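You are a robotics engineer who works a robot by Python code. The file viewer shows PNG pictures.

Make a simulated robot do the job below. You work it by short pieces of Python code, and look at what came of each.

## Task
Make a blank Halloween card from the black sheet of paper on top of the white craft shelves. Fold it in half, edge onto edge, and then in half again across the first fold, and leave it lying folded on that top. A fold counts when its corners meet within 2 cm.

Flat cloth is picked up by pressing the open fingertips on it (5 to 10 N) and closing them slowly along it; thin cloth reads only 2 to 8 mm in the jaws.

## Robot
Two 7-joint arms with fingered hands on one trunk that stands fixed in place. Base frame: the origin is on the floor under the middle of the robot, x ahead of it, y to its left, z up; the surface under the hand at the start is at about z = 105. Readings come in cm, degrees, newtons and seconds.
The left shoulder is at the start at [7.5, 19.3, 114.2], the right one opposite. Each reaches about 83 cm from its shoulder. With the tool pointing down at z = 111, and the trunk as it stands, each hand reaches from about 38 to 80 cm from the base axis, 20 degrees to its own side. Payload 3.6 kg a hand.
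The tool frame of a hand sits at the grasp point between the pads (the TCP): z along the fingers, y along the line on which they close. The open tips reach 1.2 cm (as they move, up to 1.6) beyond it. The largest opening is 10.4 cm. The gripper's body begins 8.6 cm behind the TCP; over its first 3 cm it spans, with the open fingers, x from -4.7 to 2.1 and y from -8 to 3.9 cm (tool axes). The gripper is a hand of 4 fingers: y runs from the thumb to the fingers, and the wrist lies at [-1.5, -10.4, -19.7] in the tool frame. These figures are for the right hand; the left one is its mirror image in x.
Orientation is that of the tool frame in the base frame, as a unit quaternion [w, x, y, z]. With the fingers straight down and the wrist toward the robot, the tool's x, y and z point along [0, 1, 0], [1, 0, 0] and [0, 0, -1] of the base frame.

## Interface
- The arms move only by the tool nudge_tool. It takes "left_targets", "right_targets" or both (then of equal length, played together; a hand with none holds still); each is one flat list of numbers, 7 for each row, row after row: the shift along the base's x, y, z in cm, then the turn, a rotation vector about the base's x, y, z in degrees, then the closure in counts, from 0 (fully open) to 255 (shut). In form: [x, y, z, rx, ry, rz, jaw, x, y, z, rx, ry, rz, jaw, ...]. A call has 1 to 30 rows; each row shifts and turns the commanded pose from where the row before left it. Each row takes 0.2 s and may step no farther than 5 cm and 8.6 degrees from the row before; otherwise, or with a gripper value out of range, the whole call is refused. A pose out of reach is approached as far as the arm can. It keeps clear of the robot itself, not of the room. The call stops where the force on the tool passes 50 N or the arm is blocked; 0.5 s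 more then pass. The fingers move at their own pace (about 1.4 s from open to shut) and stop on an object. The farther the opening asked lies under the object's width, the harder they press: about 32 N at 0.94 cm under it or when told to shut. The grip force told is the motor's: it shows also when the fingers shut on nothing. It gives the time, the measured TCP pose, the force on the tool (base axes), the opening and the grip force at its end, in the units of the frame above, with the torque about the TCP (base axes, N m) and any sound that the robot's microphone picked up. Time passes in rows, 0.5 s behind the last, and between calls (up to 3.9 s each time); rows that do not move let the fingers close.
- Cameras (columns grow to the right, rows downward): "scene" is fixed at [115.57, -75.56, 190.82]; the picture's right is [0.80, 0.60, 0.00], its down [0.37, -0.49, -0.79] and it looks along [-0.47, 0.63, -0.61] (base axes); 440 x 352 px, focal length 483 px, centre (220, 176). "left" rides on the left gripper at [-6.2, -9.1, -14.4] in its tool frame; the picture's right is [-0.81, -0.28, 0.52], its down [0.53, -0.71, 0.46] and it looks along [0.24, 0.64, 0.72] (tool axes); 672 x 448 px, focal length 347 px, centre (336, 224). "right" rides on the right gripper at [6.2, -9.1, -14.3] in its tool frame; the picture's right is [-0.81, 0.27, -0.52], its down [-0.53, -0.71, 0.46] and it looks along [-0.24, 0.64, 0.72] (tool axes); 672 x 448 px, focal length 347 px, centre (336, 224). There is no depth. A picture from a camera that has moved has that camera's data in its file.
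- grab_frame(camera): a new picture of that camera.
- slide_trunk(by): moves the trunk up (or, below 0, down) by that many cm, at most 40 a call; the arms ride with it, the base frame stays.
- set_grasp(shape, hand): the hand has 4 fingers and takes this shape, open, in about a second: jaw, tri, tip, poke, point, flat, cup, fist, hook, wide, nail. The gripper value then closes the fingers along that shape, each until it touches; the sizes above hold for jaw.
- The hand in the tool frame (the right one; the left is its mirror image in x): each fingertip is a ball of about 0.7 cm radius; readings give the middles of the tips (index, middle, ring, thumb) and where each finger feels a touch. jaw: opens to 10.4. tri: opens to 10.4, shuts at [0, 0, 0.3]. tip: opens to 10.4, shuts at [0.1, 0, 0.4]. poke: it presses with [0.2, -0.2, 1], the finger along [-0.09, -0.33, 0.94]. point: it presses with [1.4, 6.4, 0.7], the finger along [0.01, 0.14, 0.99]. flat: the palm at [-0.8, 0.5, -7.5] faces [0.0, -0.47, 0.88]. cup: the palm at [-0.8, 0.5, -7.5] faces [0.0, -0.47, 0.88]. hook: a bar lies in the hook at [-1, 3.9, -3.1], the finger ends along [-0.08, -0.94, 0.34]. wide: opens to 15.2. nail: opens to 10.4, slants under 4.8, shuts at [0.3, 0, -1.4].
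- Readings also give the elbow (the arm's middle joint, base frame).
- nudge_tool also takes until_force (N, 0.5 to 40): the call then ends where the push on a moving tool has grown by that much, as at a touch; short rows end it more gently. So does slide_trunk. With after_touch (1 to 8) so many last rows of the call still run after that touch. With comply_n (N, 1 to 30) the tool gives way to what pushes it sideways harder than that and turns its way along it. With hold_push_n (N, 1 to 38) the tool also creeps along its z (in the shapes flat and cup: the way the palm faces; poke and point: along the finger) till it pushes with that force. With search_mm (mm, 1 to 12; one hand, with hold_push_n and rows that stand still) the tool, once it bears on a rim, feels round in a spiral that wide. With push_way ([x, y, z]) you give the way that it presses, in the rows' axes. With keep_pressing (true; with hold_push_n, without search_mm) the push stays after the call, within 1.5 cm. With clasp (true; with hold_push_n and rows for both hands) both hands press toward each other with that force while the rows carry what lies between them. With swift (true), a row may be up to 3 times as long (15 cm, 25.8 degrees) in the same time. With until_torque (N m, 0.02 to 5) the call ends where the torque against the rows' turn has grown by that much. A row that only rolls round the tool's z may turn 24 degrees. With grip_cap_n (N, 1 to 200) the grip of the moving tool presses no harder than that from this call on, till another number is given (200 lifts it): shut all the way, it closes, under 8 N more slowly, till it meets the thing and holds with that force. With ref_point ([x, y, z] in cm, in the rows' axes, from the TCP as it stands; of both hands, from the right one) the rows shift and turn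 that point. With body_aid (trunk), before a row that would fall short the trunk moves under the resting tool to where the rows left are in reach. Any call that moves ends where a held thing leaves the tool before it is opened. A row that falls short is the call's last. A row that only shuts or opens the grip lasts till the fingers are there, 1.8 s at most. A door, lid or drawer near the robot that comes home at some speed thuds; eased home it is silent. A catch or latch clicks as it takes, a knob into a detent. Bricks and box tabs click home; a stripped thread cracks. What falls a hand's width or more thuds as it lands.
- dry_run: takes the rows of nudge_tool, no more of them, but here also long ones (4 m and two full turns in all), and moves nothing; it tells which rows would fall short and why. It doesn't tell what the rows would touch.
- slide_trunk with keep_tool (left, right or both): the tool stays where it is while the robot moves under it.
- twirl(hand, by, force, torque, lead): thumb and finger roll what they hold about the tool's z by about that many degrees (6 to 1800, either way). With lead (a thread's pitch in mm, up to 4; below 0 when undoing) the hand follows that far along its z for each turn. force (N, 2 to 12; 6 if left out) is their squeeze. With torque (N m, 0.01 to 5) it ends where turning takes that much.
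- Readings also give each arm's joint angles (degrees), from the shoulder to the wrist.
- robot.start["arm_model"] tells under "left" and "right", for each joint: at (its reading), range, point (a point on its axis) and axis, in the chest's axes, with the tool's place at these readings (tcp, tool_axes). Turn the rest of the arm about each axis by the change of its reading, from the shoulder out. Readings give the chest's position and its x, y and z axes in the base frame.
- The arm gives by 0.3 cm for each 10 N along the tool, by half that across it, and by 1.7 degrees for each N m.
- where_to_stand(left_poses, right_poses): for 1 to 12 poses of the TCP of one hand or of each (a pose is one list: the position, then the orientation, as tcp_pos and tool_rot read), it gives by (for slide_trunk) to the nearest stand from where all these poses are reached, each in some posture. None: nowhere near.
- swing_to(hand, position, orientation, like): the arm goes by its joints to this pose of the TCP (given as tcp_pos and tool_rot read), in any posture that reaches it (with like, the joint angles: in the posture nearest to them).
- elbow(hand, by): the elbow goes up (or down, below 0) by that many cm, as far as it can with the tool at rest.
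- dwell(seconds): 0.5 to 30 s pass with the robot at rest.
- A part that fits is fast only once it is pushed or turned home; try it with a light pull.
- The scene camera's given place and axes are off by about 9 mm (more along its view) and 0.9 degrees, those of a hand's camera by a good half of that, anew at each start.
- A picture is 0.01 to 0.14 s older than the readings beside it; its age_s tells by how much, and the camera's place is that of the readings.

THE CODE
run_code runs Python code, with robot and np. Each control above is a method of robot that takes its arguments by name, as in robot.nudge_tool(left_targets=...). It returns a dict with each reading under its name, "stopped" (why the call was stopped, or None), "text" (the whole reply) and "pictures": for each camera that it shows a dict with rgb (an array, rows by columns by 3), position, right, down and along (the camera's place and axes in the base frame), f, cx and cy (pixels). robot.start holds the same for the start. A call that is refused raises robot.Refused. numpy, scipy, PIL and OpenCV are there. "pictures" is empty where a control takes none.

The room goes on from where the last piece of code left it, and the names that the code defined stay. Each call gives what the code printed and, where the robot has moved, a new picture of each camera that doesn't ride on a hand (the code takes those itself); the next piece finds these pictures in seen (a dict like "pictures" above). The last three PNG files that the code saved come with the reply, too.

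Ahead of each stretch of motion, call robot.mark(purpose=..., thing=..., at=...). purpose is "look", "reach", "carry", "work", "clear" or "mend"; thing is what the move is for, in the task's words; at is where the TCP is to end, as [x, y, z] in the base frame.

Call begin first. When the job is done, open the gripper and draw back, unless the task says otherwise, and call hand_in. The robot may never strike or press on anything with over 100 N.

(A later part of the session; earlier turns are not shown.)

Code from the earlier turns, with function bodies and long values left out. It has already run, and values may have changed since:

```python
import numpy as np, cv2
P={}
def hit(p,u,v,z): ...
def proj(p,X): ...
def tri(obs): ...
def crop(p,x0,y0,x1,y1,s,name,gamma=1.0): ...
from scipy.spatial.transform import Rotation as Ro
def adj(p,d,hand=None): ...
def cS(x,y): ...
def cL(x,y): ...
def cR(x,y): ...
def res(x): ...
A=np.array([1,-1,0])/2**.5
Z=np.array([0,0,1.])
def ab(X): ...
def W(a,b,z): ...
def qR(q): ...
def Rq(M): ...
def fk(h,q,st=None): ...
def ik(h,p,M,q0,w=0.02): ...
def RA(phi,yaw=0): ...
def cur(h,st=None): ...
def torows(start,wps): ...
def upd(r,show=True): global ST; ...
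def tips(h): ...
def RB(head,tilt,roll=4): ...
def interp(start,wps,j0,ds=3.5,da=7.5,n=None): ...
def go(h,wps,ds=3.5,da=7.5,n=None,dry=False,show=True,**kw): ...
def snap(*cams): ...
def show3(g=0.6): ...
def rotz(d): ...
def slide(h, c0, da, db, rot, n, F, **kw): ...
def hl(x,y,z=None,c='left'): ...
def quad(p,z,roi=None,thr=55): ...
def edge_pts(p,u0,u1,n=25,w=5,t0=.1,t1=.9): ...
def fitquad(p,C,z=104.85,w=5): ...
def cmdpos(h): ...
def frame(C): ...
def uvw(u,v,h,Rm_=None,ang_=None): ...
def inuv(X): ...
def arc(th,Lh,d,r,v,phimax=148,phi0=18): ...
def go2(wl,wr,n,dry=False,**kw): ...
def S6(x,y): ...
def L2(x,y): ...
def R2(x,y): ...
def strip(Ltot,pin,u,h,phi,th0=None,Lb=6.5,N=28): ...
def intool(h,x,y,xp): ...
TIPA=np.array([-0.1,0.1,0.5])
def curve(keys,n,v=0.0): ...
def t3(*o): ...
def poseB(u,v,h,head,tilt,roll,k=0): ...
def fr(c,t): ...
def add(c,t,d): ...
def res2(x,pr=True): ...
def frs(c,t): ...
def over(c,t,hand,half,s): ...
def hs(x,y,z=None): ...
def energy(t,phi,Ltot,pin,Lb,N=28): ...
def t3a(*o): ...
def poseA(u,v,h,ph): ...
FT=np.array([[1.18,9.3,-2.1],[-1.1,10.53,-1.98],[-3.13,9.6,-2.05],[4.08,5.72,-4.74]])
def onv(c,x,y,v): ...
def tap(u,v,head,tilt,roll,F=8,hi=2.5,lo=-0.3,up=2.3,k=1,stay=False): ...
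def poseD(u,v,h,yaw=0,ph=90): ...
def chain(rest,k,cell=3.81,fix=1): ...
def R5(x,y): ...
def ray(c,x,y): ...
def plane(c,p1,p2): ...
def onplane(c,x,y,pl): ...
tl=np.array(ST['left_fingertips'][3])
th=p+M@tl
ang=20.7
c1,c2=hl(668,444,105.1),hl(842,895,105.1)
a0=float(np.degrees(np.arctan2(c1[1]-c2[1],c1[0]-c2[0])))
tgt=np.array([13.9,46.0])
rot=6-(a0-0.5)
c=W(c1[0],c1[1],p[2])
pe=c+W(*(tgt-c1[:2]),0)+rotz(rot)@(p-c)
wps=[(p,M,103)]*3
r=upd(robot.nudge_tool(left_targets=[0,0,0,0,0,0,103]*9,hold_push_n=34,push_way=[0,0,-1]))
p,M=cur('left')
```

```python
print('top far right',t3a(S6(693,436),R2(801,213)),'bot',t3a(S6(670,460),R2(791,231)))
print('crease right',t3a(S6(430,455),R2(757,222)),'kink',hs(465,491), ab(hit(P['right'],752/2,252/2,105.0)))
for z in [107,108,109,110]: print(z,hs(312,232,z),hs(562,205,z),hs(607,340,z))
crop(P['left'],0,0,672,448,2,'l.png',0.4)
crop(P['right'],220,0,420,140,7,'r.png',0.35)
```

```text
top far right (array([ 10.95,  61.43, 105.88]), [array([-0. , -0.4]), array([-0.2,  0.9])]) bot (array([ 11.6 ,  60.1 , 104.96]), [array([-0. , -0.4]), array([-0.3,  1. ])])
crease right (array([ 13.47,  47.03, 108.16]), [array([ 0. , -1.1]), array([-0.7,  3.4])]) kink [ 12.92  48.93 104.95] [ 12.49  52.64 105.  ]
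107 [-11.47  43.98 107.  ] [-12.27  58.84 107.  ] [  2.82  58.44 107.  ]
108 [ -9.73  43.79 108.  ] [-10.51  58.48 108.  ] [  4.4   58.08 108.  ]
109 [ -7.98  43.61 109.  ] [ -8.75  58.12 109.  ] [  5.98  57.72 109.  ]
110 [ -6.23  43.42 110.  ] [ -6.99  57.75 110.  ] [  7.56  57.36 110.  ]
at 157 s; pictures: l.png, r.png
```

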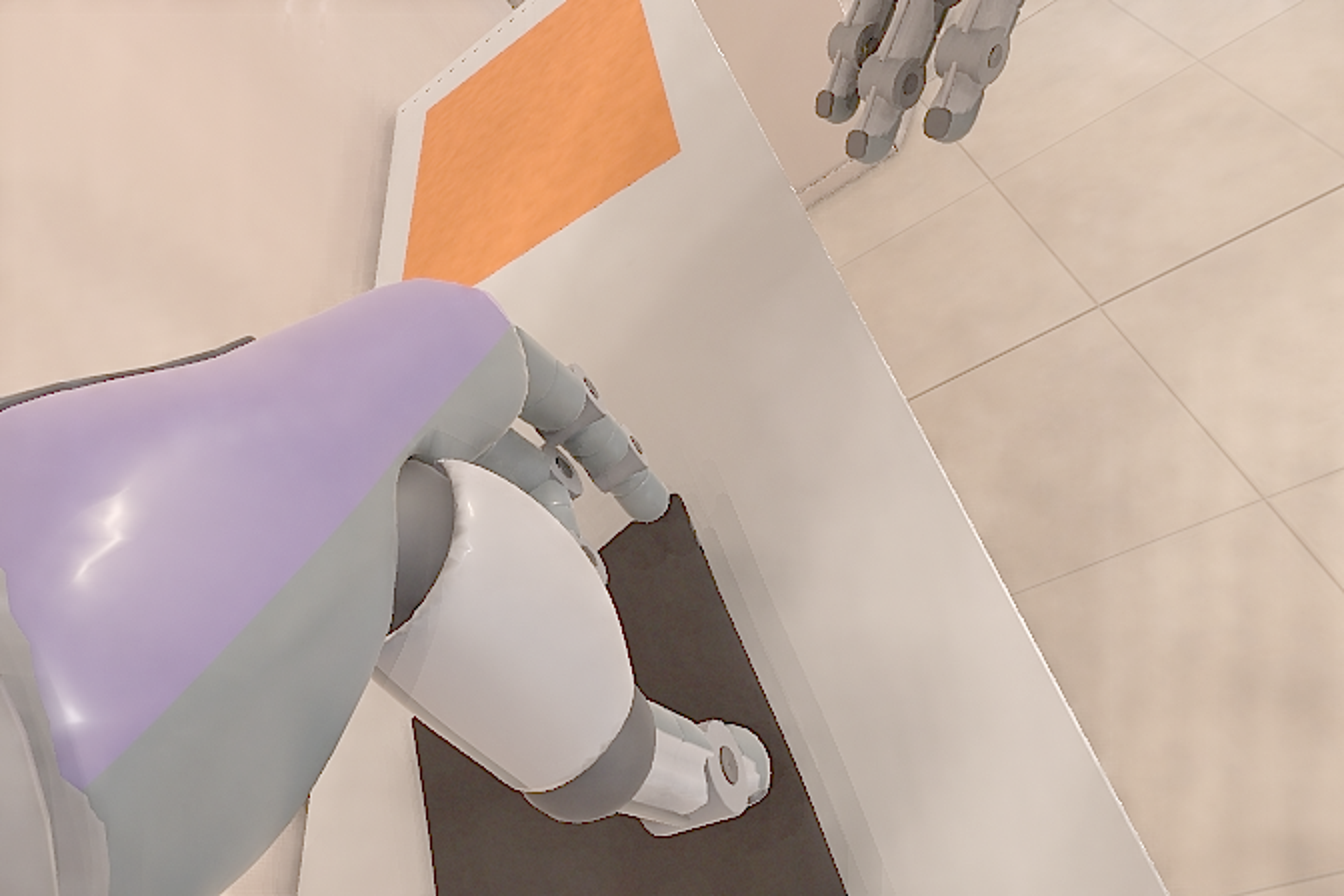

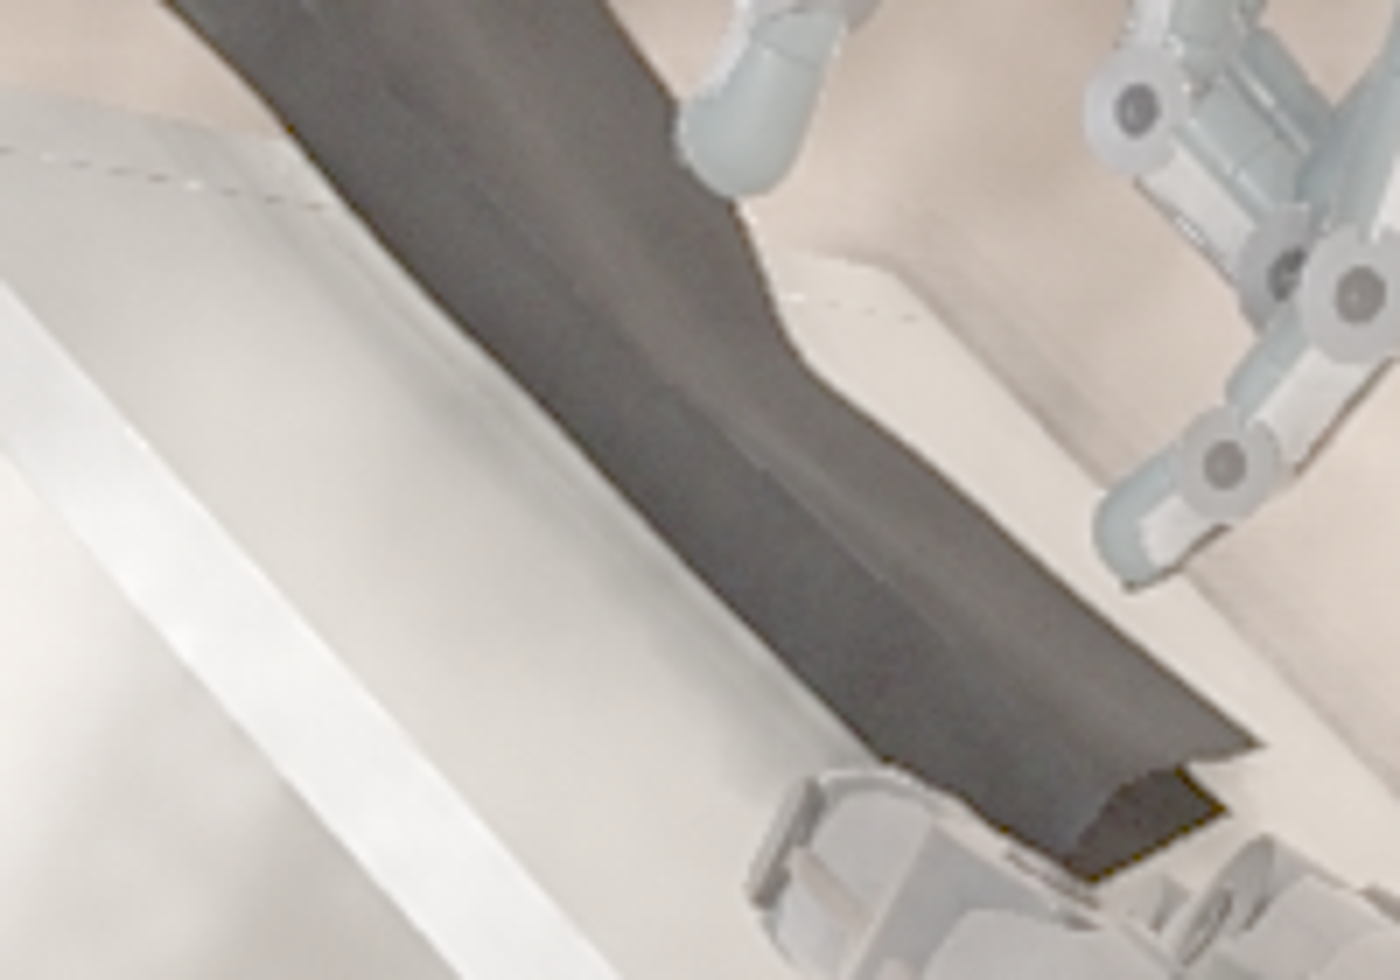

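```python
from scipy.optimize import minimize
for k in [40,72,120,200]:
    print('k',k)
    for rest in [[0,0,55,120,0,0,0],[0,0,35,120,0,0,0],[0,0,55,105,0,0,0],[0,0,90,165,0,0,0],[0,0,0,120,0,0,0]]:
        print('  1st',rest[2:4],chain(rest,k))
    for rest in [[0,0,120,0,0],[0,0,135,0,0],[0,25,120,0,0],[0,0,120,25,0],[0,25,120,25,0],[0,45,120,0,0],[0,0,120,45,0],[0,40,120,40,0]]:
        print('  2nd',rest,chain(rest,k))
```

```text
k 40
  1st [55, 120] (array([  0.,   0.,  50., 150.,  -1., -13.,  -6.]), array([ 0. ,  0. ,  0. ,  0. ,  2.9,  1.6,  0.4, -0. , -0. ]), np.float64(0.9))
  1st [35, 120] (array([ -0.,  -0.,  25., 162.,   6.,  -9.,  -4.]), array([-0. , -0. , -0. , -0. ,  1.6,  1.1,  0.3, -0. , -0. ]), np.float64(0.2))
  1st [55, 105] (array([ -0.,   0.,  63., 139.,   0., -14.,  -8.]), array([-0. , -0. , -0. , -0. ,  3.4,  2. ,  0.5, -0. , -0. ]), np.float64(1.5))
  1st [90, 165] (array([  1.,  -2.,  64., 155., -22., -16.,   0.]), array([-0. , -0. ,  0.1, -0. ,  3.4,  1.1, -0. , -0. , -0. ]), np.float64(1.1))
  1st [0, 120] (array([ -0.,  -0.,   0., 172.,  14.,  -4.,  -2.]), array([-0. , -0. , -0. , -0. , -0. ,  0.5,  0.1, -0. , -0. ]), np.float64(-0.1))
  2nd [0, 0, 120, 0, 0] (array([ -0.,  -0., 172.,  14.,  -3.]), array([-0. , -0. , -0. , -0. ,  0.5,  0.2, -0. ]), np.float64(-0.1))
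  2nd [0, 0, 135, 0, 0] (array([  0.,  -0., 176.,   8.,  -4.]), array([0. , 0. , 0. , 0. , 0.3, 0. , 0. ]), np.float64(-0.0))
  2nd [0, 25, 120, 0, 0] (array([ -0.,  16., 165.,   9.,  -6.]), array([-0. , -0. , -0. ,  1. ,  1. ,  0.3, -0. ]), np.float64(0.1))
  2nd [0, 0, 120, 25, 0] (array([  0.,  -0., 160.,  32.,  -6.]), array([0. , 0. , 0. , 0. , 1.3, 0.4, 0. ]), np.float64(-0.3))
  2nd [0, 25, 120, 25, 0] (array([  0.,   8., 157.,  30.,  -8.]), array([0. , 0. , 0. , 0.6, 1.5, 0.5, 0. ]), np.float64(-0.2))
  2nd [0, 45, 120, 0, 0] (array([  0.,  38., 155.,   3.,  -9.]), array([ 0. ,  0. ,  0. ,  2.3,  1.5,  0.5, -0. ]), np.float64(0.5))
  2nd [0, 0, 120, 45, 0] (array([ -0.,   0., 151.,  47.,  -9.]), array([-0. , -0. , -0. , -0. ,  1.8,  0.6,  0. ]), np.float64(-0.7))
  2nd [0, 40, 120, 40, 0] (array([ -1.,  18., 147.,  38., -11.]), array([ 0. ,  0. ,  0. ,  1.2,  2.2,  0.7, -0. ]), np.float64(-0.3))
k 72
  1st [55, 120] (array([ -0.,   0.,  59., 141.,   0., -10., -10.]), array([-0. , -0. , -0. , -0. ,  3.3,  2. ,  0.6, -0. , -0. ]), np.float64(1.3))
  1st [35, 120] (array([ -0.,  -0.,  37., 152.,   7.,  -7.,  -9.]), array([-0. , -0. , -0. , -0. ,  2.3,  1.7,  0.6,  0. , -0. ]), np.float64(0.5))
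  1st [55, 105] (array([ -0.,   0.,  67., 131.,   3.,  -9., -10.]), array([-0. , -0. , -0. , -0. ,  3.5,  2.3,  0.9,  0.1, -0. ]), np.float64(1.8))
  1st [90, 165] (array([  2.,  -4.,  68., 151., -20., -16.,  -1.]), array([-0. , -0. ,  0.1, -0. ,  3.5,  1.2,  0.1, -0. , -0. ]), np.float64(1.3))
  1st [0, 120] (array([ -0.,  -0.,   5., 165.,  17.,  -0.,  -6.]), array([-0. , -0. , -0. , -0. ,  0.3,  1. ,  0.5,  0.1, -0. ]), np.float64(-0.1))
  2nd [0, 0, 120, 0, 0] (array([  0.,   6., 163.,  18.,   3.]), array([0. , 0. , 0. , 0.4, 1.1, 0.7, 0. ]), np.float64(-0.1))
  2nd [0, 0, 135, 0, 0] (array([ -0.,   1., 171.,  13.,   1.]), array([-0. , -0. , -0. ,  0.1,  0.6,  0.3,  0. ]), np.float64(-0.1))
  2nd [0, 25, 120, 0, 0] (array([ -0.,  28., 154.,  11.,  -0.]), array([-0. , -0. , -0. ,  1.8,  1.7,  0.8,  0. ]), np.float64(0.3))
  2nd [0, 0, 120, 25, 0] (array([  0.,  -0., 154.,  38.,   1.]), array([ 0. ,  0. ,  0. ,  0. ,  1.7,  0.8, -0. ]), np.float64(-0.6))
  2nd [0, 25, 120, 25, 0] (array([  0.,  21., 146.,  31.,  -2.]), array([0. , 0. , 0. , 1.4, 2.2, 1. , 0. ]), np.float64(-0.2))
  2nd [0, 45, 120, 0, 0] (array([  0.,  48., 144.,   5.,  -3.]), array([ 0. ,  0. ,  0. ,  2.8,  2. ,  0.9, -0. ]), np.float64(0.9))
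  2nd [0, 0, 120, 45, 0] (array([  0.,  -0., 145.,  53.,  -2.]), array([0. , 0. , 0. , 0. , 2.2, 1. , 0. ]), np.float64(-1.0))
  2nd [0, 40, 120, 40, 0] (array([ -0.,  31., 135.,  39.,  -6.]), array([-0. , -0. , -0. ,  2. ,  2.9,  1.3, -0. ]), np.float64(-0.1))
k 120
  1st [55, 120] (array([ -0.,   0.,  60., 136.,   2.,  -6.,  -6.]), array([-0. , -0. , -0. , -0. ,  3.3,  2.3,  1.1,  0.4, -0. ]), np.float64(1.5))
  1st [35, 120] (array([ -0.,  -0.,  42., 144.,   8.,  -2.,  -4.]), array([-0. , -0. , -0. , -0. ,  2.5,  2.2,  1.3,  0.5, -0. ]), np.float64(0.7))
  1st [55, 105] (array([  0.,  -0.,  67., 126.,   5.,  -3.,  -5.]), array([ 0. ,  0. ,  0. ,  0. ,  3.5,  2.7,  1.6,  0.6, -0. ]), np.float64(1.9))
  1st [90, 165] (array([  3.,  -5.,  70., 148., -19., -14.,  -3.]), array([-0. , -0. ,  0.2, -0. ,  3.5,  1.3,  0.2, -0. , -0. ]), np.float64(1.5))
  1st [0, 120] (array([  0.,   0.,  11., 157.,  18.,   5.,  -1.]), array([ 0. ,  0. ,  0. ,  0. ,  0.7,  1.5,  1.2,  0.6, -0. ]), np.float64(-0.1))
  2nd [0, 0, 120, 0, 0] (array([  0.,   5., 149.,  14.,   3.]), array([0. , 0. , 0. , 0.3, 2. , 2.8, 3.4]), np.float64(-0.5))
  2nd [0, 0, 135, 0, 0] (array([  0.,   7., 166.,  14.,   3.]), array([0. , 0. , 0. , 0.4, 1. , 0.6, 0. ]), np.float64(-0.1))
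  2nd [0, 25, 120, 0, 0] (array([ -0.,  34., 148.,  12.,   3.]), array([-0. , -0. , -0. ,  2.1,  2. ,  1.1, -0. ]), np.float64(0.4))
  2nd [0, 0, 120, 25, 0] (array([ -0.,   5., 149.,  38.,   3.]), array([-0. , -0. , -0. ,  0.3,  2. ,  1.2,  0.1]), np.float64(-0.6))
  2nd [0, 25, 120, 25, 0] (array([  0.,  27., 141.,  32.,   0.]), array([ 0. ,  0. ,  0. ,  1.7,  2.5,  1.3, -0. ]), np.float64(-0.1))
  2nd [0, 45, 120, 0, 0] (array([  0.,  52., 139.,   6.,  -0.]), array([0. , 0. , 0. , 3. , 2.3, 1.1, 0. ]), np.float64(1.0))
  2nd [0, 0, 120, 45, 0] (array([  0.,  -0., 142.,  55.,   2.]), array([0. , 0. , 0. , 0. , 2.3, 1.2, 0. ]), np.float64(-1.2))
  2nd [0, 40, 120, 40, 0] (array([ -0.,  36., 130.,  40.,  -3.]), array([-0. , -0. , -0. ,  2.2,  3.2,  1.5, -0. ]), np.float64(-0.1))
k 200
  1st [55, 120] (array([ -0.,  -0.,  60., 132.,   3.,  -2.,  -3.]), array([-0. , -0. , -0. , -0. ,  3.3,  2.5,  1.5,  0.7, -0. ]), np.float64(1.5))
  1st [35, 120] (array([ -0.,  -0.,  43., 140.,   8.,   2.,  -1.]), array([-0. , -0. , -0. , -0. ,  2.6,  2.4,  1.7,  0.8,  0. ]), np.float64(0.8))
  1st [55, 105] (array([  0.,  -0.,  66., 122.,   7.,   0.,  -2.]), array([ 0. ,  0. ,  0. ,  0. ,  3.5,  2.9,  1.9,  0.9, -0. ]), np.float64(1.9))
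  1st [90, 165] (array([  3.,  -6.,  71., 147., -18., -13.,  -4.]), array([-0. , -0. ,  0.2, -0. ,  3.5,  1.4,  0.3, -0. , -0. ]), np.float64(1.5))
  1st [0, 120] (array([ -0.,  -0.,  14., 152.,  18.,   8.,   2.]), array([-0. , -0. , -0. , -0. ,  0.9,  1.9,  1.6,  0.9, -0. ]), np.float64(-0.2))
  2nd [0, 0, 120, 0, 0] (array([ -0.,  -0., 134.,   6.,   2.]), array([-0. , -0. , -0. , -0. ,  2.8,  5.2,  7.6]), np.float64(-2.9))
  2nd [0, 0, 135, 0, 0] (array([  0.,   3., 152.,   8.,   2.]), array([0. , 0. , 0. , 0.2, 1.8, 2.9, 3.8]), np.float64(-0.6))
  2nd [0, 25, 120, 0, 0] (array([  0.,  31., 139.,   8.,   2.]), array([0. , 0. , 0. , 2. , 2.7, 2.8, 2.8]), np.float64(0.5))
  2nd [0, 0, 120, 25, 0] (array([ -0.,   1., 136.,  33.,   2.]), array([-0. , -0. , -0. ,  0.1,  2.7,  3.3,  3.8]), np.float64(-1.1))
  2nd [0, 25, 120, 25, 0] (array([ -0.,  30., 138.,  33.,   2.]), array([-0. , -0. , -0. ,  1.9,  2.7,  1.4,  0. ]), np.float64(-0.1))
  2nd [0, 45, 120, 0, 0] (array([ -0.,  53., 137.,   7.,   2.]), array([-0. , -0. , -0. ,  3.1,  2.4,  1.2, -0. ]), np.float64(1.1))
  2nd [0, 0, 120, 45, 0] (array([ -0.,   1., 136.,  53.,   2.]), array([-0. , -0. , -0. ,  0.1,  2.7,  2. ,  1.2]), np.float64(-1.2))
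  2nd [0, 40, 120, 40, 0] (array([  0.,  39., 127.,  41.,  -2.]), array([ 0. ,  0. ,  0. ,  2.4,  3.3,  1.6, -0. ]), np.float64(-0.0))
at 157 s; pictures: none, as the robot has not moved
```

```python
Rm=np.array([12.45,53.0]);ang=6.7
V=-2.0
pA1,MA1,_=poseA(-12,-5.5,9.5,72);pA2,MA2,_=poseA(-23.5,-3,8.5,42);pA3,MA3,_=poseA(-27.0,V,1.6,22)
wl=[(pA1,MA1,95),(pA2,MA2,85),(pA3,MA3,75)]
pB0,MB0=cur('right')
pB1,MB1=poseB(-3,-11,7,18,11,-7);pB2,MB2=poseB(-10,V,5.2,22,11,-7)
wr=[(pB0,MB0,0),(pB1,MB1,0),(pB2,MB2,0)]
print(np.degrees(np.linalg.norm(Ro.from_matrix(MB1@MB0.T).as_rotvec())),np.linalg.norm(pB1-pB0),np.linalg.norm(pB2-pB1))
print([inuv(pB2+MB2@f) for f in FT])
go2(wl,wr,([3,4,4],[2,4,5]),dry=True)
```

```text
10.085308326719929 11.768405358995984 11.497423575956487
[array([-10. ,  -2. ,   5.2]), array([-8.38, -0.04,  5.72]), array([-6.15, -0.12,  5.76]), array([-11.26,  -7.04,   6.31])]
11 left hand would fall short: row 11 (row 11: joint 2, 5 at its end (1 is at the shoulder); short by 1.0 cm and 3.0 degrees; another posture of the arm reaches the last pose; with body_aid the robot looks for a place from which the rows are in reach)
left fingertips at the last pose, as now bent (base frame): [[24.9, 43.3, 110.1], [20.4, 47.9, 108.1], [20.8, 49.6, 108.1], [22.5, 45.0, 103.0]]
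right fingertips at the last pose, as now bent (base frame): [[37.0, 33.5, 110.6], [39.6, 34.0, 110.7], [41.4, 32.4, 111.1], [33.0, 30.2, 111.2]]
at 157 s; pictures: scene
```

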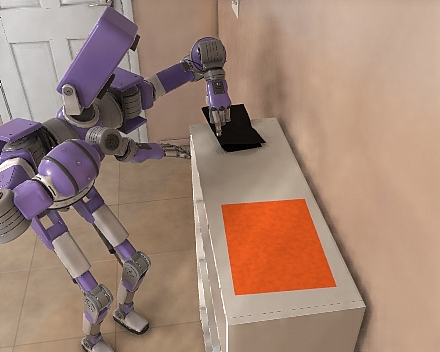

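```python
def pA(u,v,h,ph,dy=0,j=255):
    M=RA(ph,ang+dy);return (uvw(u,v,h)-M@TIPA,M,j)
for ph0,ph1,dy,v in [(28,22,0,-2),(30,25,0,-2),(22,20,-7,-2),(22,20,8,-2),(24,20,0,0),(24,20,15,-2)]:
    wl=[pA(-12,-5.5,9.5,72,0,95),pA(-23.5,-3,8.5,45,dy,85),pA(-26.5,v,1.8,ph0,dy,75),pA(-20.2,v,0.6,ph1,dy,100)]
    st=cur('left');pl=interp(st,wl,103,n=[3,4,4,3])
    print((ph0,ph1,dy,v),robot.dry_run(left_targets=torows(st,pl))['text'].split('\n')[0][:330])
```

```text
(28, 22, 0, -2) every row is in reach
(30, 25, 0, -2) every row is in reach
(22, 20, -7, -2) every row is in reach
(22, 20, 8, -2) left hand would fall short: row 9, 10, 11 (row 9: joint 1, 2 at its end (1 is at the shoulder); short by 0.8 cm and 2.0 degrees; another posture of the arm reaches the last pose; with body_aid the robot looks for a place from which the rows are in reach)
(24, 20, 0, 0) every row is in reach
(24, 20, 15, -2) left hand would fall short: row 9, 10, 11, 12, 14 (row 9: joint 1, 2 at its end (1 is at the shoulder); short by 2.0 cm and 5.0 degrees; another posture of the arm reaches the last pose; with body_aid the robot looks for a place from which the rows are in reach)
at 157 s; pictures: scene
```

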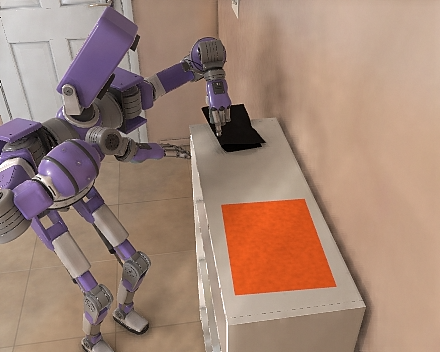

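```python
wl=[pA(-12,-5.5,9.5,72,-1,95),pA(-23.5,-3,8.7,45,-3,85),pA(-26.7,V,1.8,27,-3,75)]
robot.mark(purpose='reach',thing='black sheet of paper',at=[float(v) for v in pA(-20.2,V,0.6,20,-3)[0]])
r=go2(wl,wr,([3,4,4],[3,4,4]))
print(tips('left'));print(tips('right'))
show3(0.4)
```

```text
t 159.3 stopped: None
left abz [-14.51  47.84 107.17] F [ 0.92 -0.49 -0.2 ] gap 7.52 grip 0.1 q [159.5, 145.7, -101.4, 104.7, 158.6, -80.8, -72.0]
right abz [  8.27  43.32 105.59] F [-0.14 -0.85 -0.1 ] gap 9.6 grip 0.0 q [129.9, 3.5, -84.8, 111.7, -119.4, 53.0, -134.6]
[[-12.24  48.01 110.76]
 [-19.06  48.36 108.91]
 [-19.82  49.93 109.08]
 [-16.14  47.66 103.03]]
[[  2.56  49.93 110.63]
 [  4.19  51.95 110.68]
 [  6.51  52.15 111.02]
 [  2.1   44.63 111.26]]
at 159 s; pictures: scene, s.png, l.png, r.png
```

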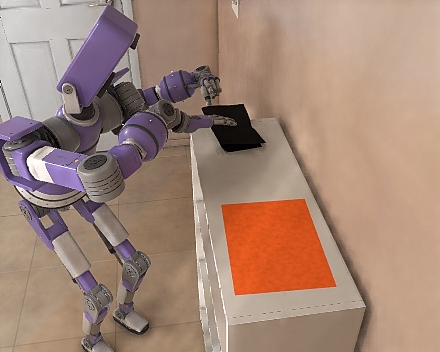

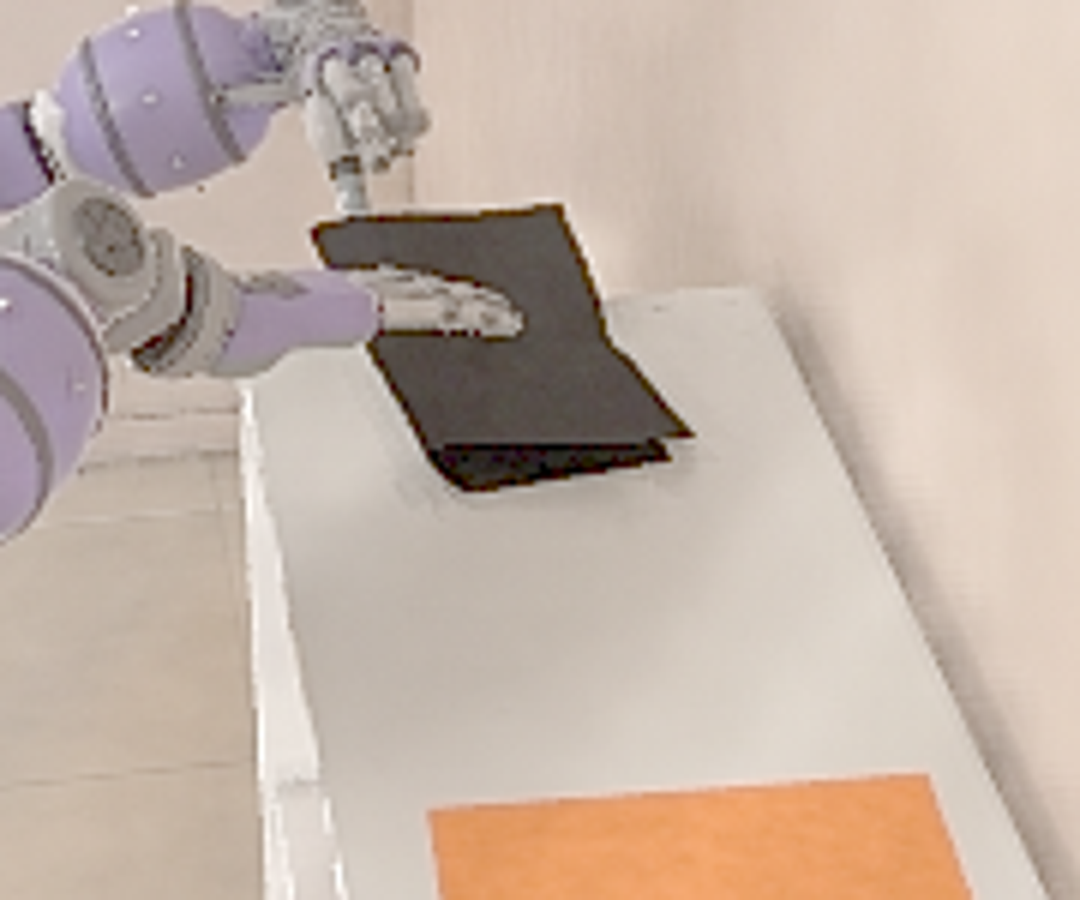

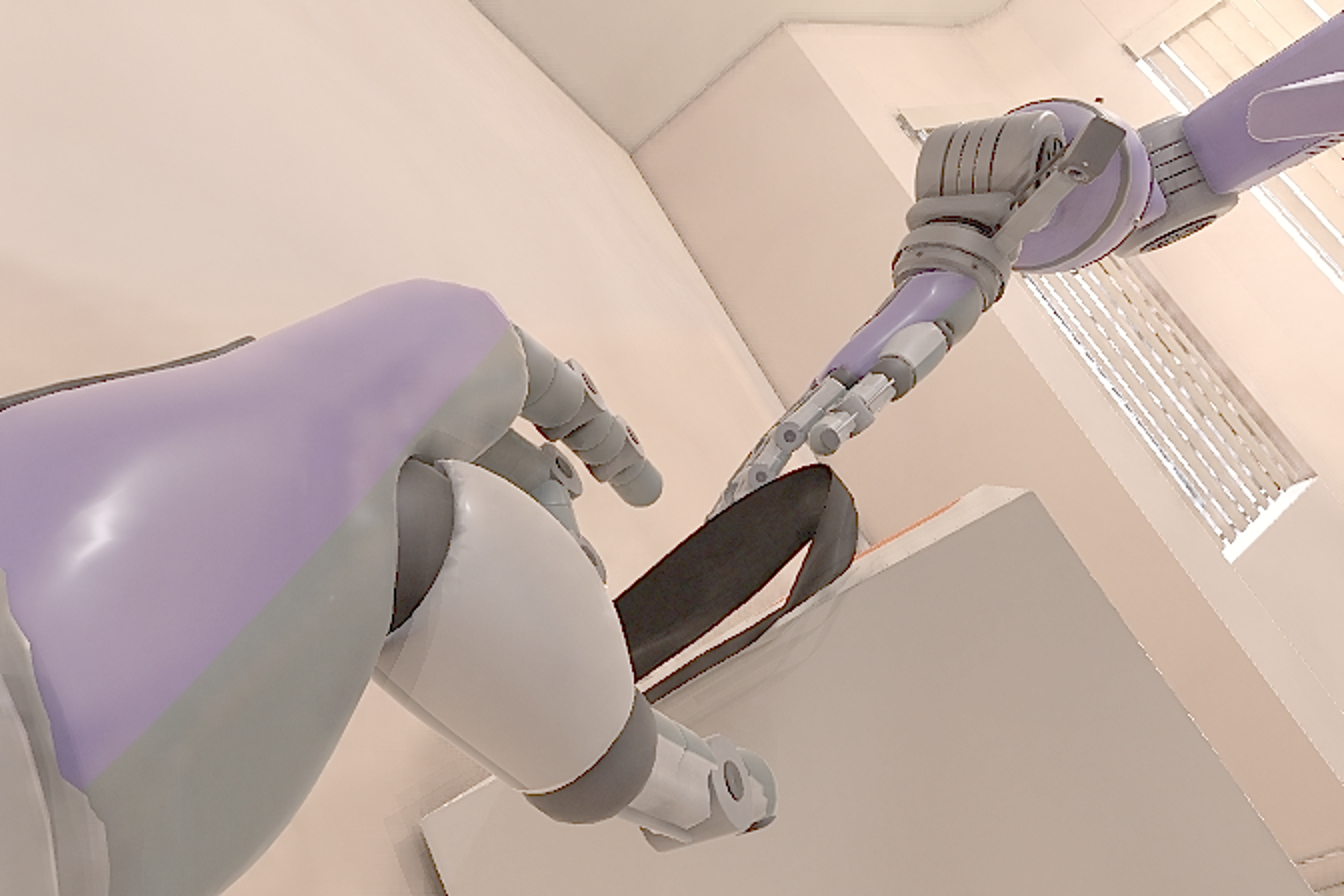

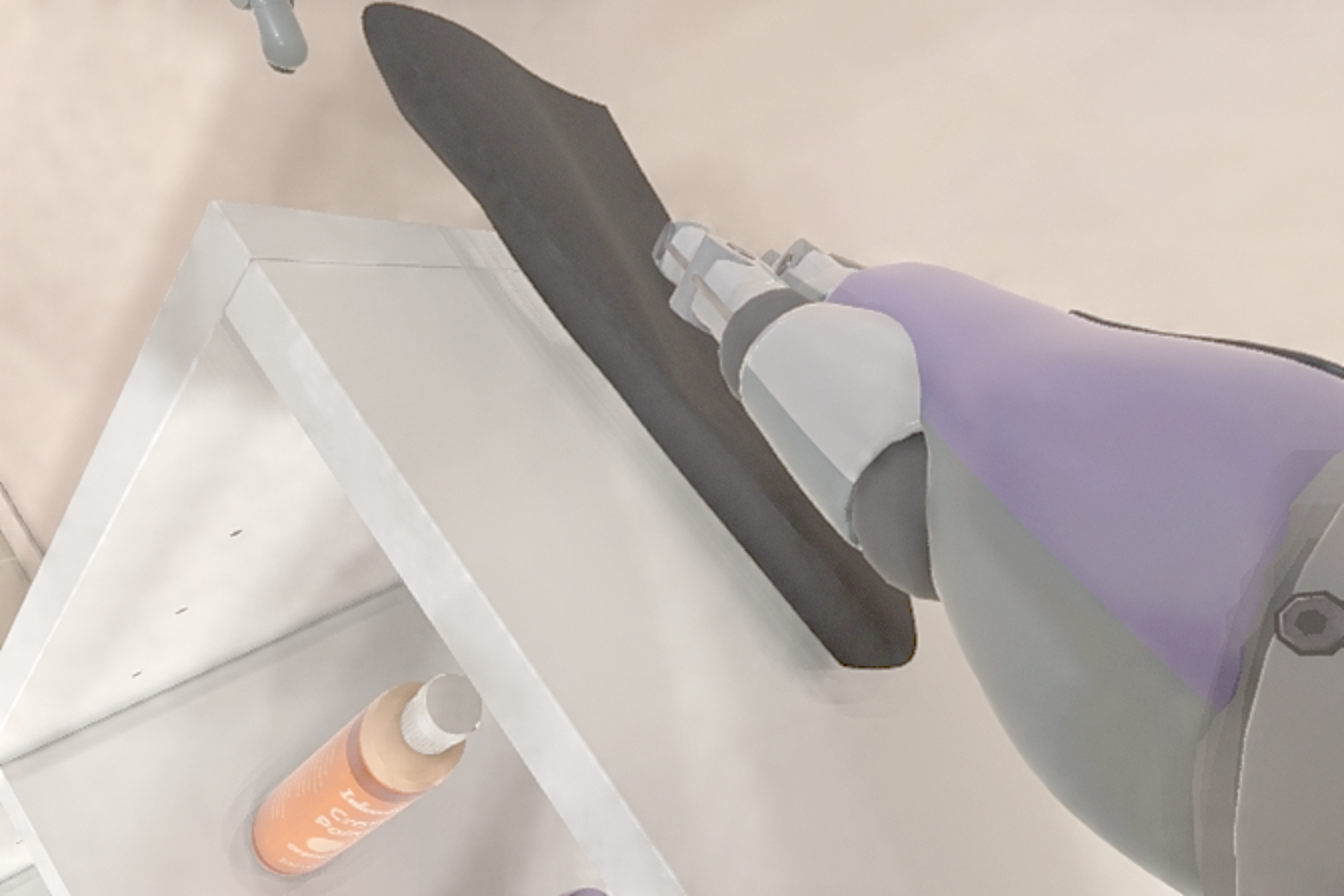

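```python
def onu(c,x,y,u):
    return inuv(onplane(c,x,y,(uvw(u,0,0),rotz(ang)@A)))
for u in [-22.9,-22]:
    print(u,[tuple(onu(P['left'],x/2,y/2,u).round(1)[1:]) for x,y in [(615,597),(700,525),(780,478),(820,464),(845,480),(858,515),(855,555),(790,612),(645,705)]])
print('crease left', t3(L2(832,468),R2(372,6)), t3(S6(314,230),R2(372,6)), t3(S6(314,230),L2(832,468)))
print('far left top', t3(S6(562,205),R2(607,106)))
print('kink right', t3(S6(465,491),R2(843,665)),'crease right',t3(S6(430,455),R2(912,660)))
crop(P['left'],280,200,460,370,7,'l.png',0.35)
```

```text
-22.9 [(np.float64(1.3), np.float64(3.3)), (np.float64(-2.4), np.float64(3.9)), (np.float64(-5.3), np.float64(3.9)), (np.float64(-6.5), np.float64(3.6)), (np.float64(-6.9), np.float64(2.8)), (np.float64(-6.7), np.float64(1.8)), (np.float64(-6.0), np.float64(0.8)), (np.float64(-3.5), np.float64(0.3)), (np.float64(2.0), np.float64(-0.0))]
-22 [(np.float64(1.6), np.float64(3.4)), (np.float64(-2.2), np.float64(4.0)), (np.float64(-5.2), np.float64(4.0)), (np.float64(-6.5), np.float64(3.7)), (np.float64(-6.9), np.float64(2.9)), (np.float64(-6.6), np.float64(1.8)), (np.float64(-5.9), np.float64(0.8)), (np.float64(-3.3), np.float64(0.3)), (np.float64(2.4), np.float64(-0.1))]
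crease left (array([-22.4 ,  -6.67,   3.6 ]), [array([-2.7, -2.3]), array([-2.4,  3.3])]) (array([-22.31,  -6.64,   3.71]), [array([-0.1, -0.4]), array([-0. ,  2.7])]) (array([-22.47,  -6.66,   3.43]), [array([-0.2,  0.1]), array([-1.5,  0.1])])
far left top (array([-22.52,   8.21,   2.98]), [array([-0.1, -0.5]), array([-0.3,  1.9])])
kink right (array([ 0.33, -4.16,  0.28]), [array([ 0.1, -0.3]), array([-0.6,  1.4])]) crease right (array([ 0.39, -6.02,  2.97]), [array([ 0.2, -0.4]), array([-1.1,  2.6])])
at 159 s; pictures: l.png
```

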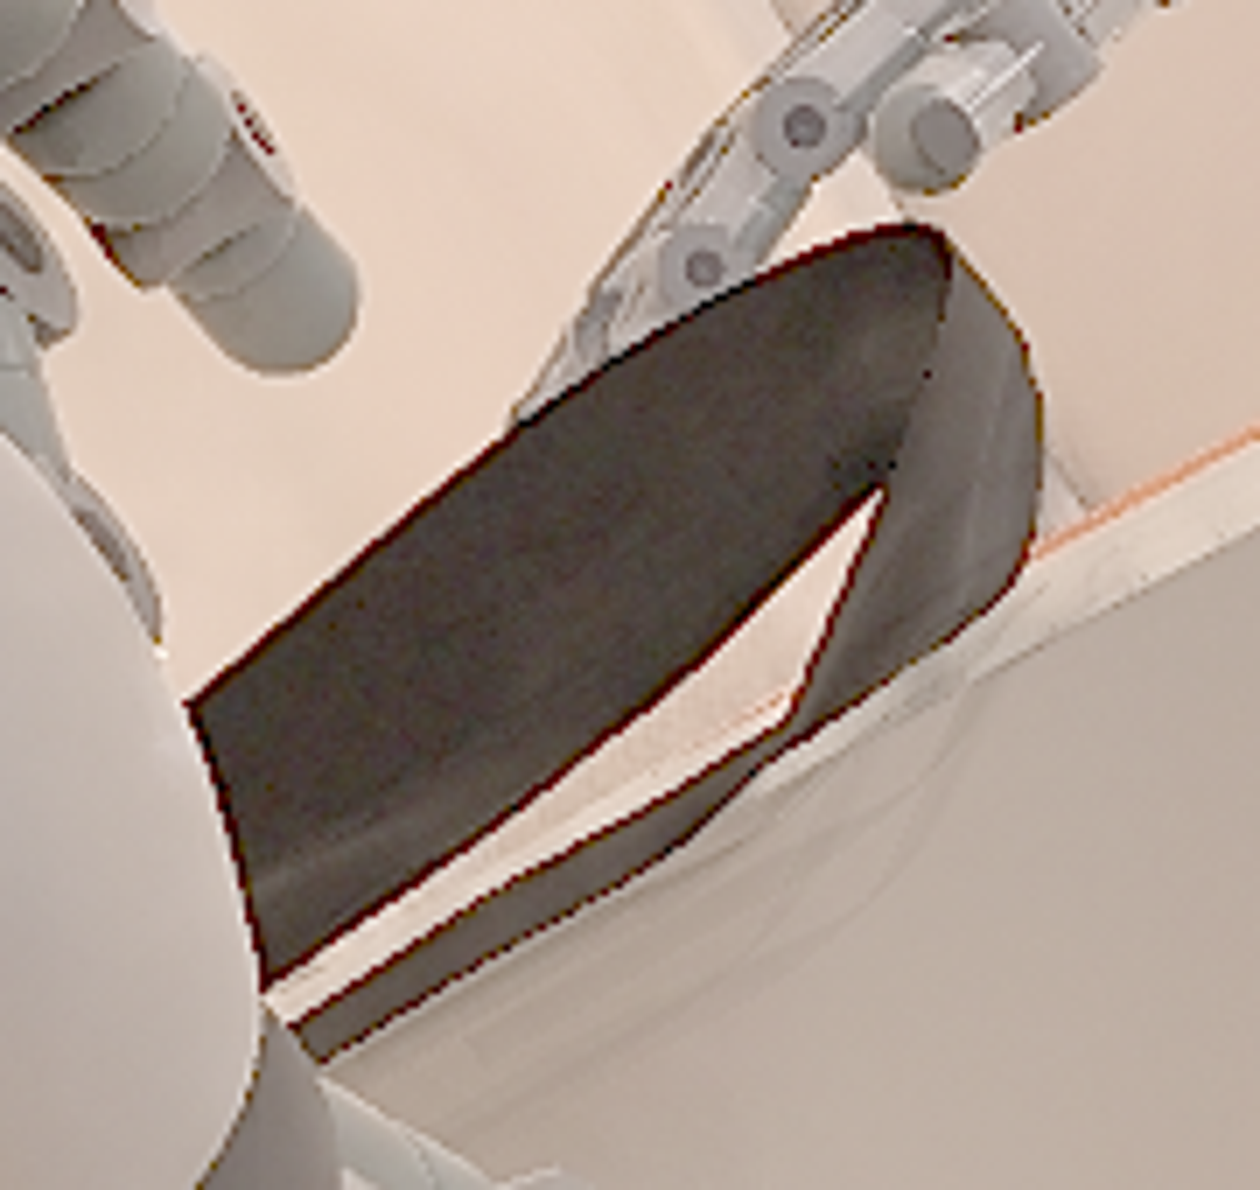

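```python
Rm=ab(uvw(0.35,0,0))[:2]
p1,M1=poseB(-10,V,2.0,22,11,-7);p2,_=poseB(-10,V,-0.6,22,11,-7)
robot.mark(purpose='work',thing='black sheet of paper',at=[float(v) for v in p2+1.0*Z])
r=go('right',[(p1,M1,0),(p2,M1,0)],n=[4,8],until_force=4)
print([inuv(W(*t)) for t in tips('right')], r.get('right_touch'))
show3(0.4)
```

```text
t 163.0 stopped: stopped in row 12 (right hand): the force on the tool changed by as much as was asked; the commanded pose now lies on the row's line, as far along as the tool got
left abz [-14.37  47.79 107.07] F [ 0.14  0.57 -0.6 ] gap 7.52 grip 0.1 q [159.4, 145.7, -101.3, 104.9, 158.5, -80.7, -71.9]
right abz [  8.41  43.66 100.33] F [0.07 0.35 3.6 ] gap 0.0 grip 0.0 q [123.0, 4.0, -89.6, 113.7, -130.8, 51.2, -131.1]
[array([-10.3 ,  -1.68,   0.63]), array([-8.54,  0.18,  0.66]), array([-6.12,  0.04,  0.96]), array([-11.4 ,  -6.9 ,   1.06])] None
at 163 s; pictures: scene, s.png, l.png, r.png
```

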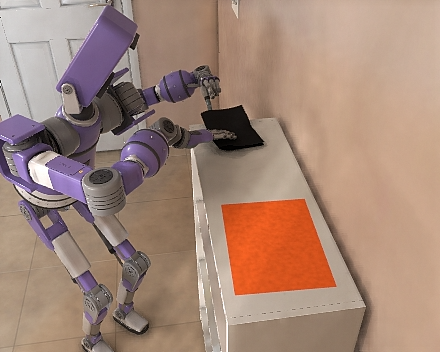

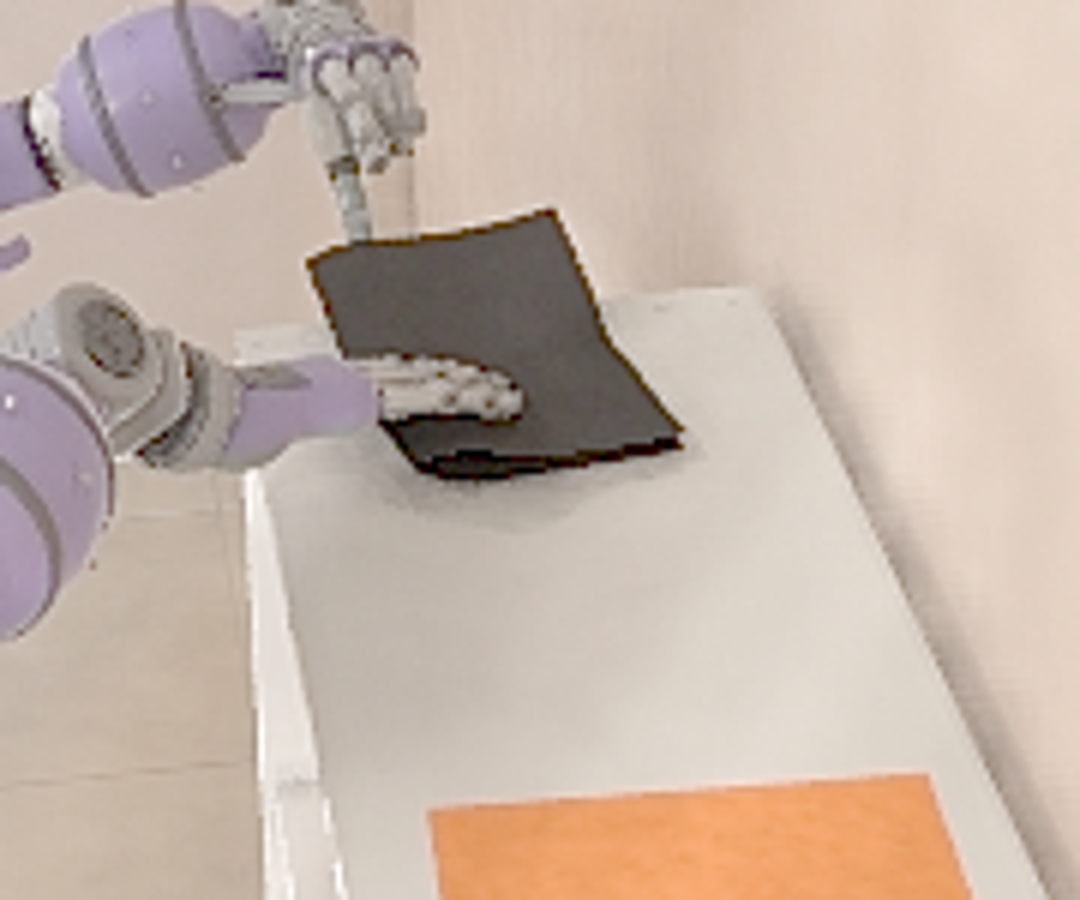

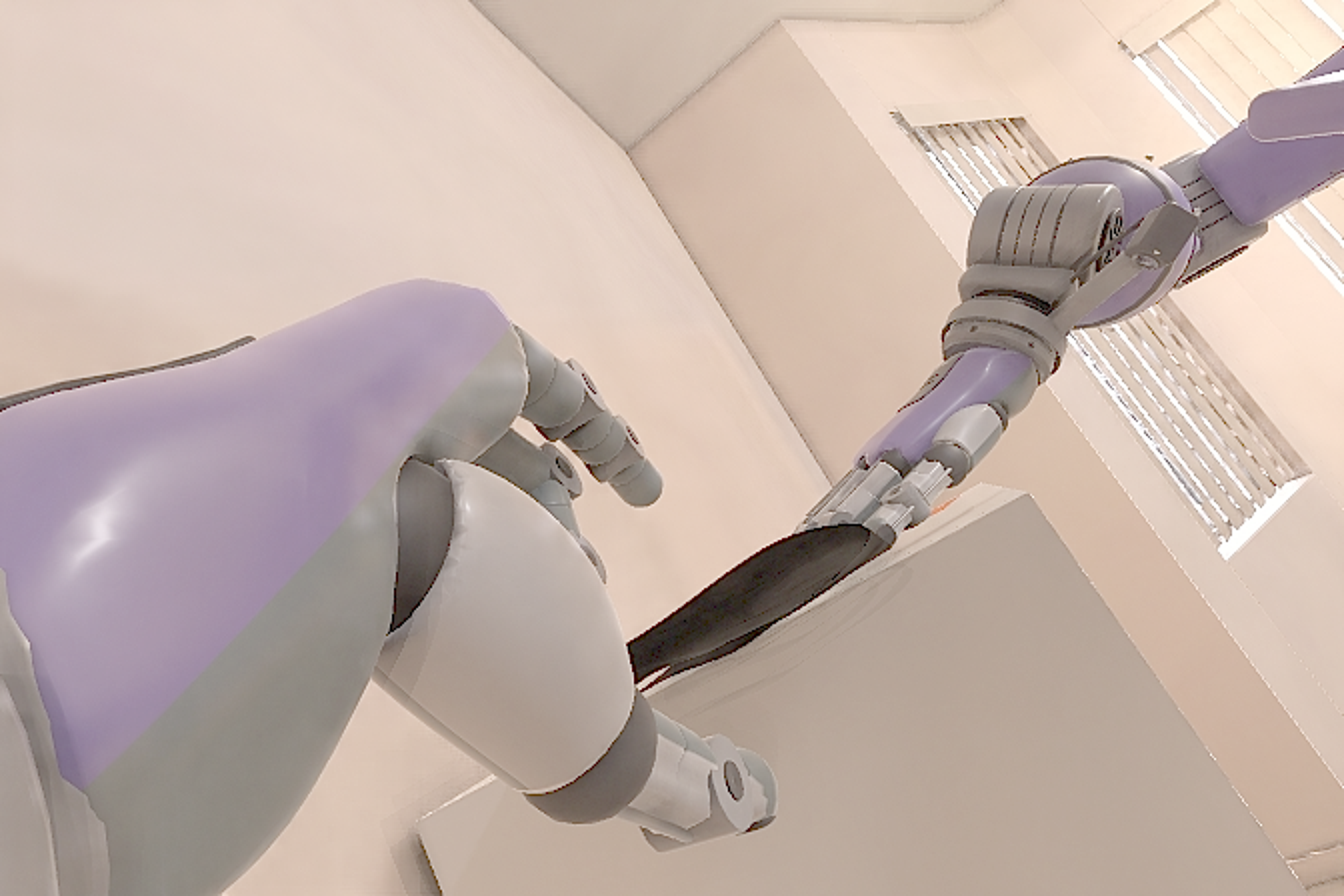

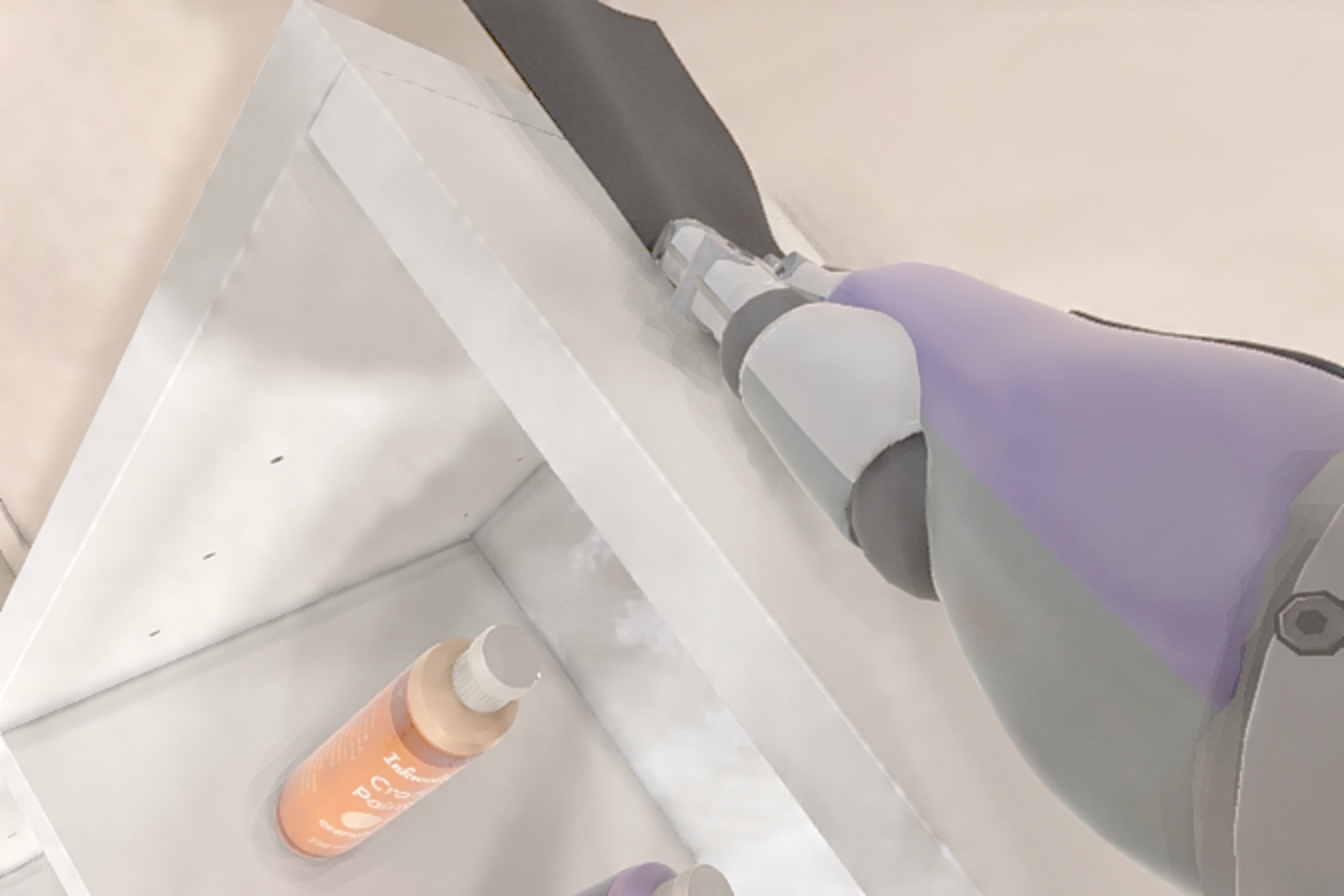

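```python
print('crease left', t3(S6(308,262),L2(868,532)))
print('far left top', t3(S6(553,210),R2(657,22)))
print('top edge',[tuple(float(q) for q in onu(P['left'],x/2,y/2,-22.8).round(1)[1:]) for x,y in [(628,645),(700,592),(770,545),(820,527),(865,528)]])
for nm,(x,y) in dict(cr=(413,465),tfr=(683,432),bfr=(682,447),kink=(455,480)).items():
    print(nm,[inuv(W(*hs(x,y,z))) for z in (105,106,107)])
crop(P['left'],290,230,470,370,7,'l.png',0.3)
crop(P['scene'],190,95,280,165,14,'s.png',0.35)
```

```text
crease left (array([-23.66,  -6.72,   0.99]), [array([ 0.2, -0.1]), array([ 1.7, -0.2])])
far left top (array([-22.81,   7.66,   2.63]), [array([-0.1, -0.1]), array([-0.1,  0.6])])
top edge [(1.9, 1.7), (-1.1, 2.0), (-3.8, 2.2), (-5.5, 1.9), (-6.6, 1.2)]
cr [array([-3.33, -6.08,  0.  ]), array([-1.91, -6.46,  1.  ]), array([-0.49, -6.84,  2.  ])]
tfr [array([-2.41,  8.59,  0.  ]), array([-1.  ,  8.04,  1.  ]), array([0.41, 7.48, 2.  ])]
bfr [array([-1.07,  8.06,  0.  ]), array([0.32, 7.51, 1.  ]), array([1.72, 6.97, 2.  ])]
kink [array([-1.39, -4.34,  0.  ]), array([ 0.  , -4.74,  1.  ]), array([ 1.4 , -5.14,  2.  ])]
at 163 s; pictures: l.png, s.png
```

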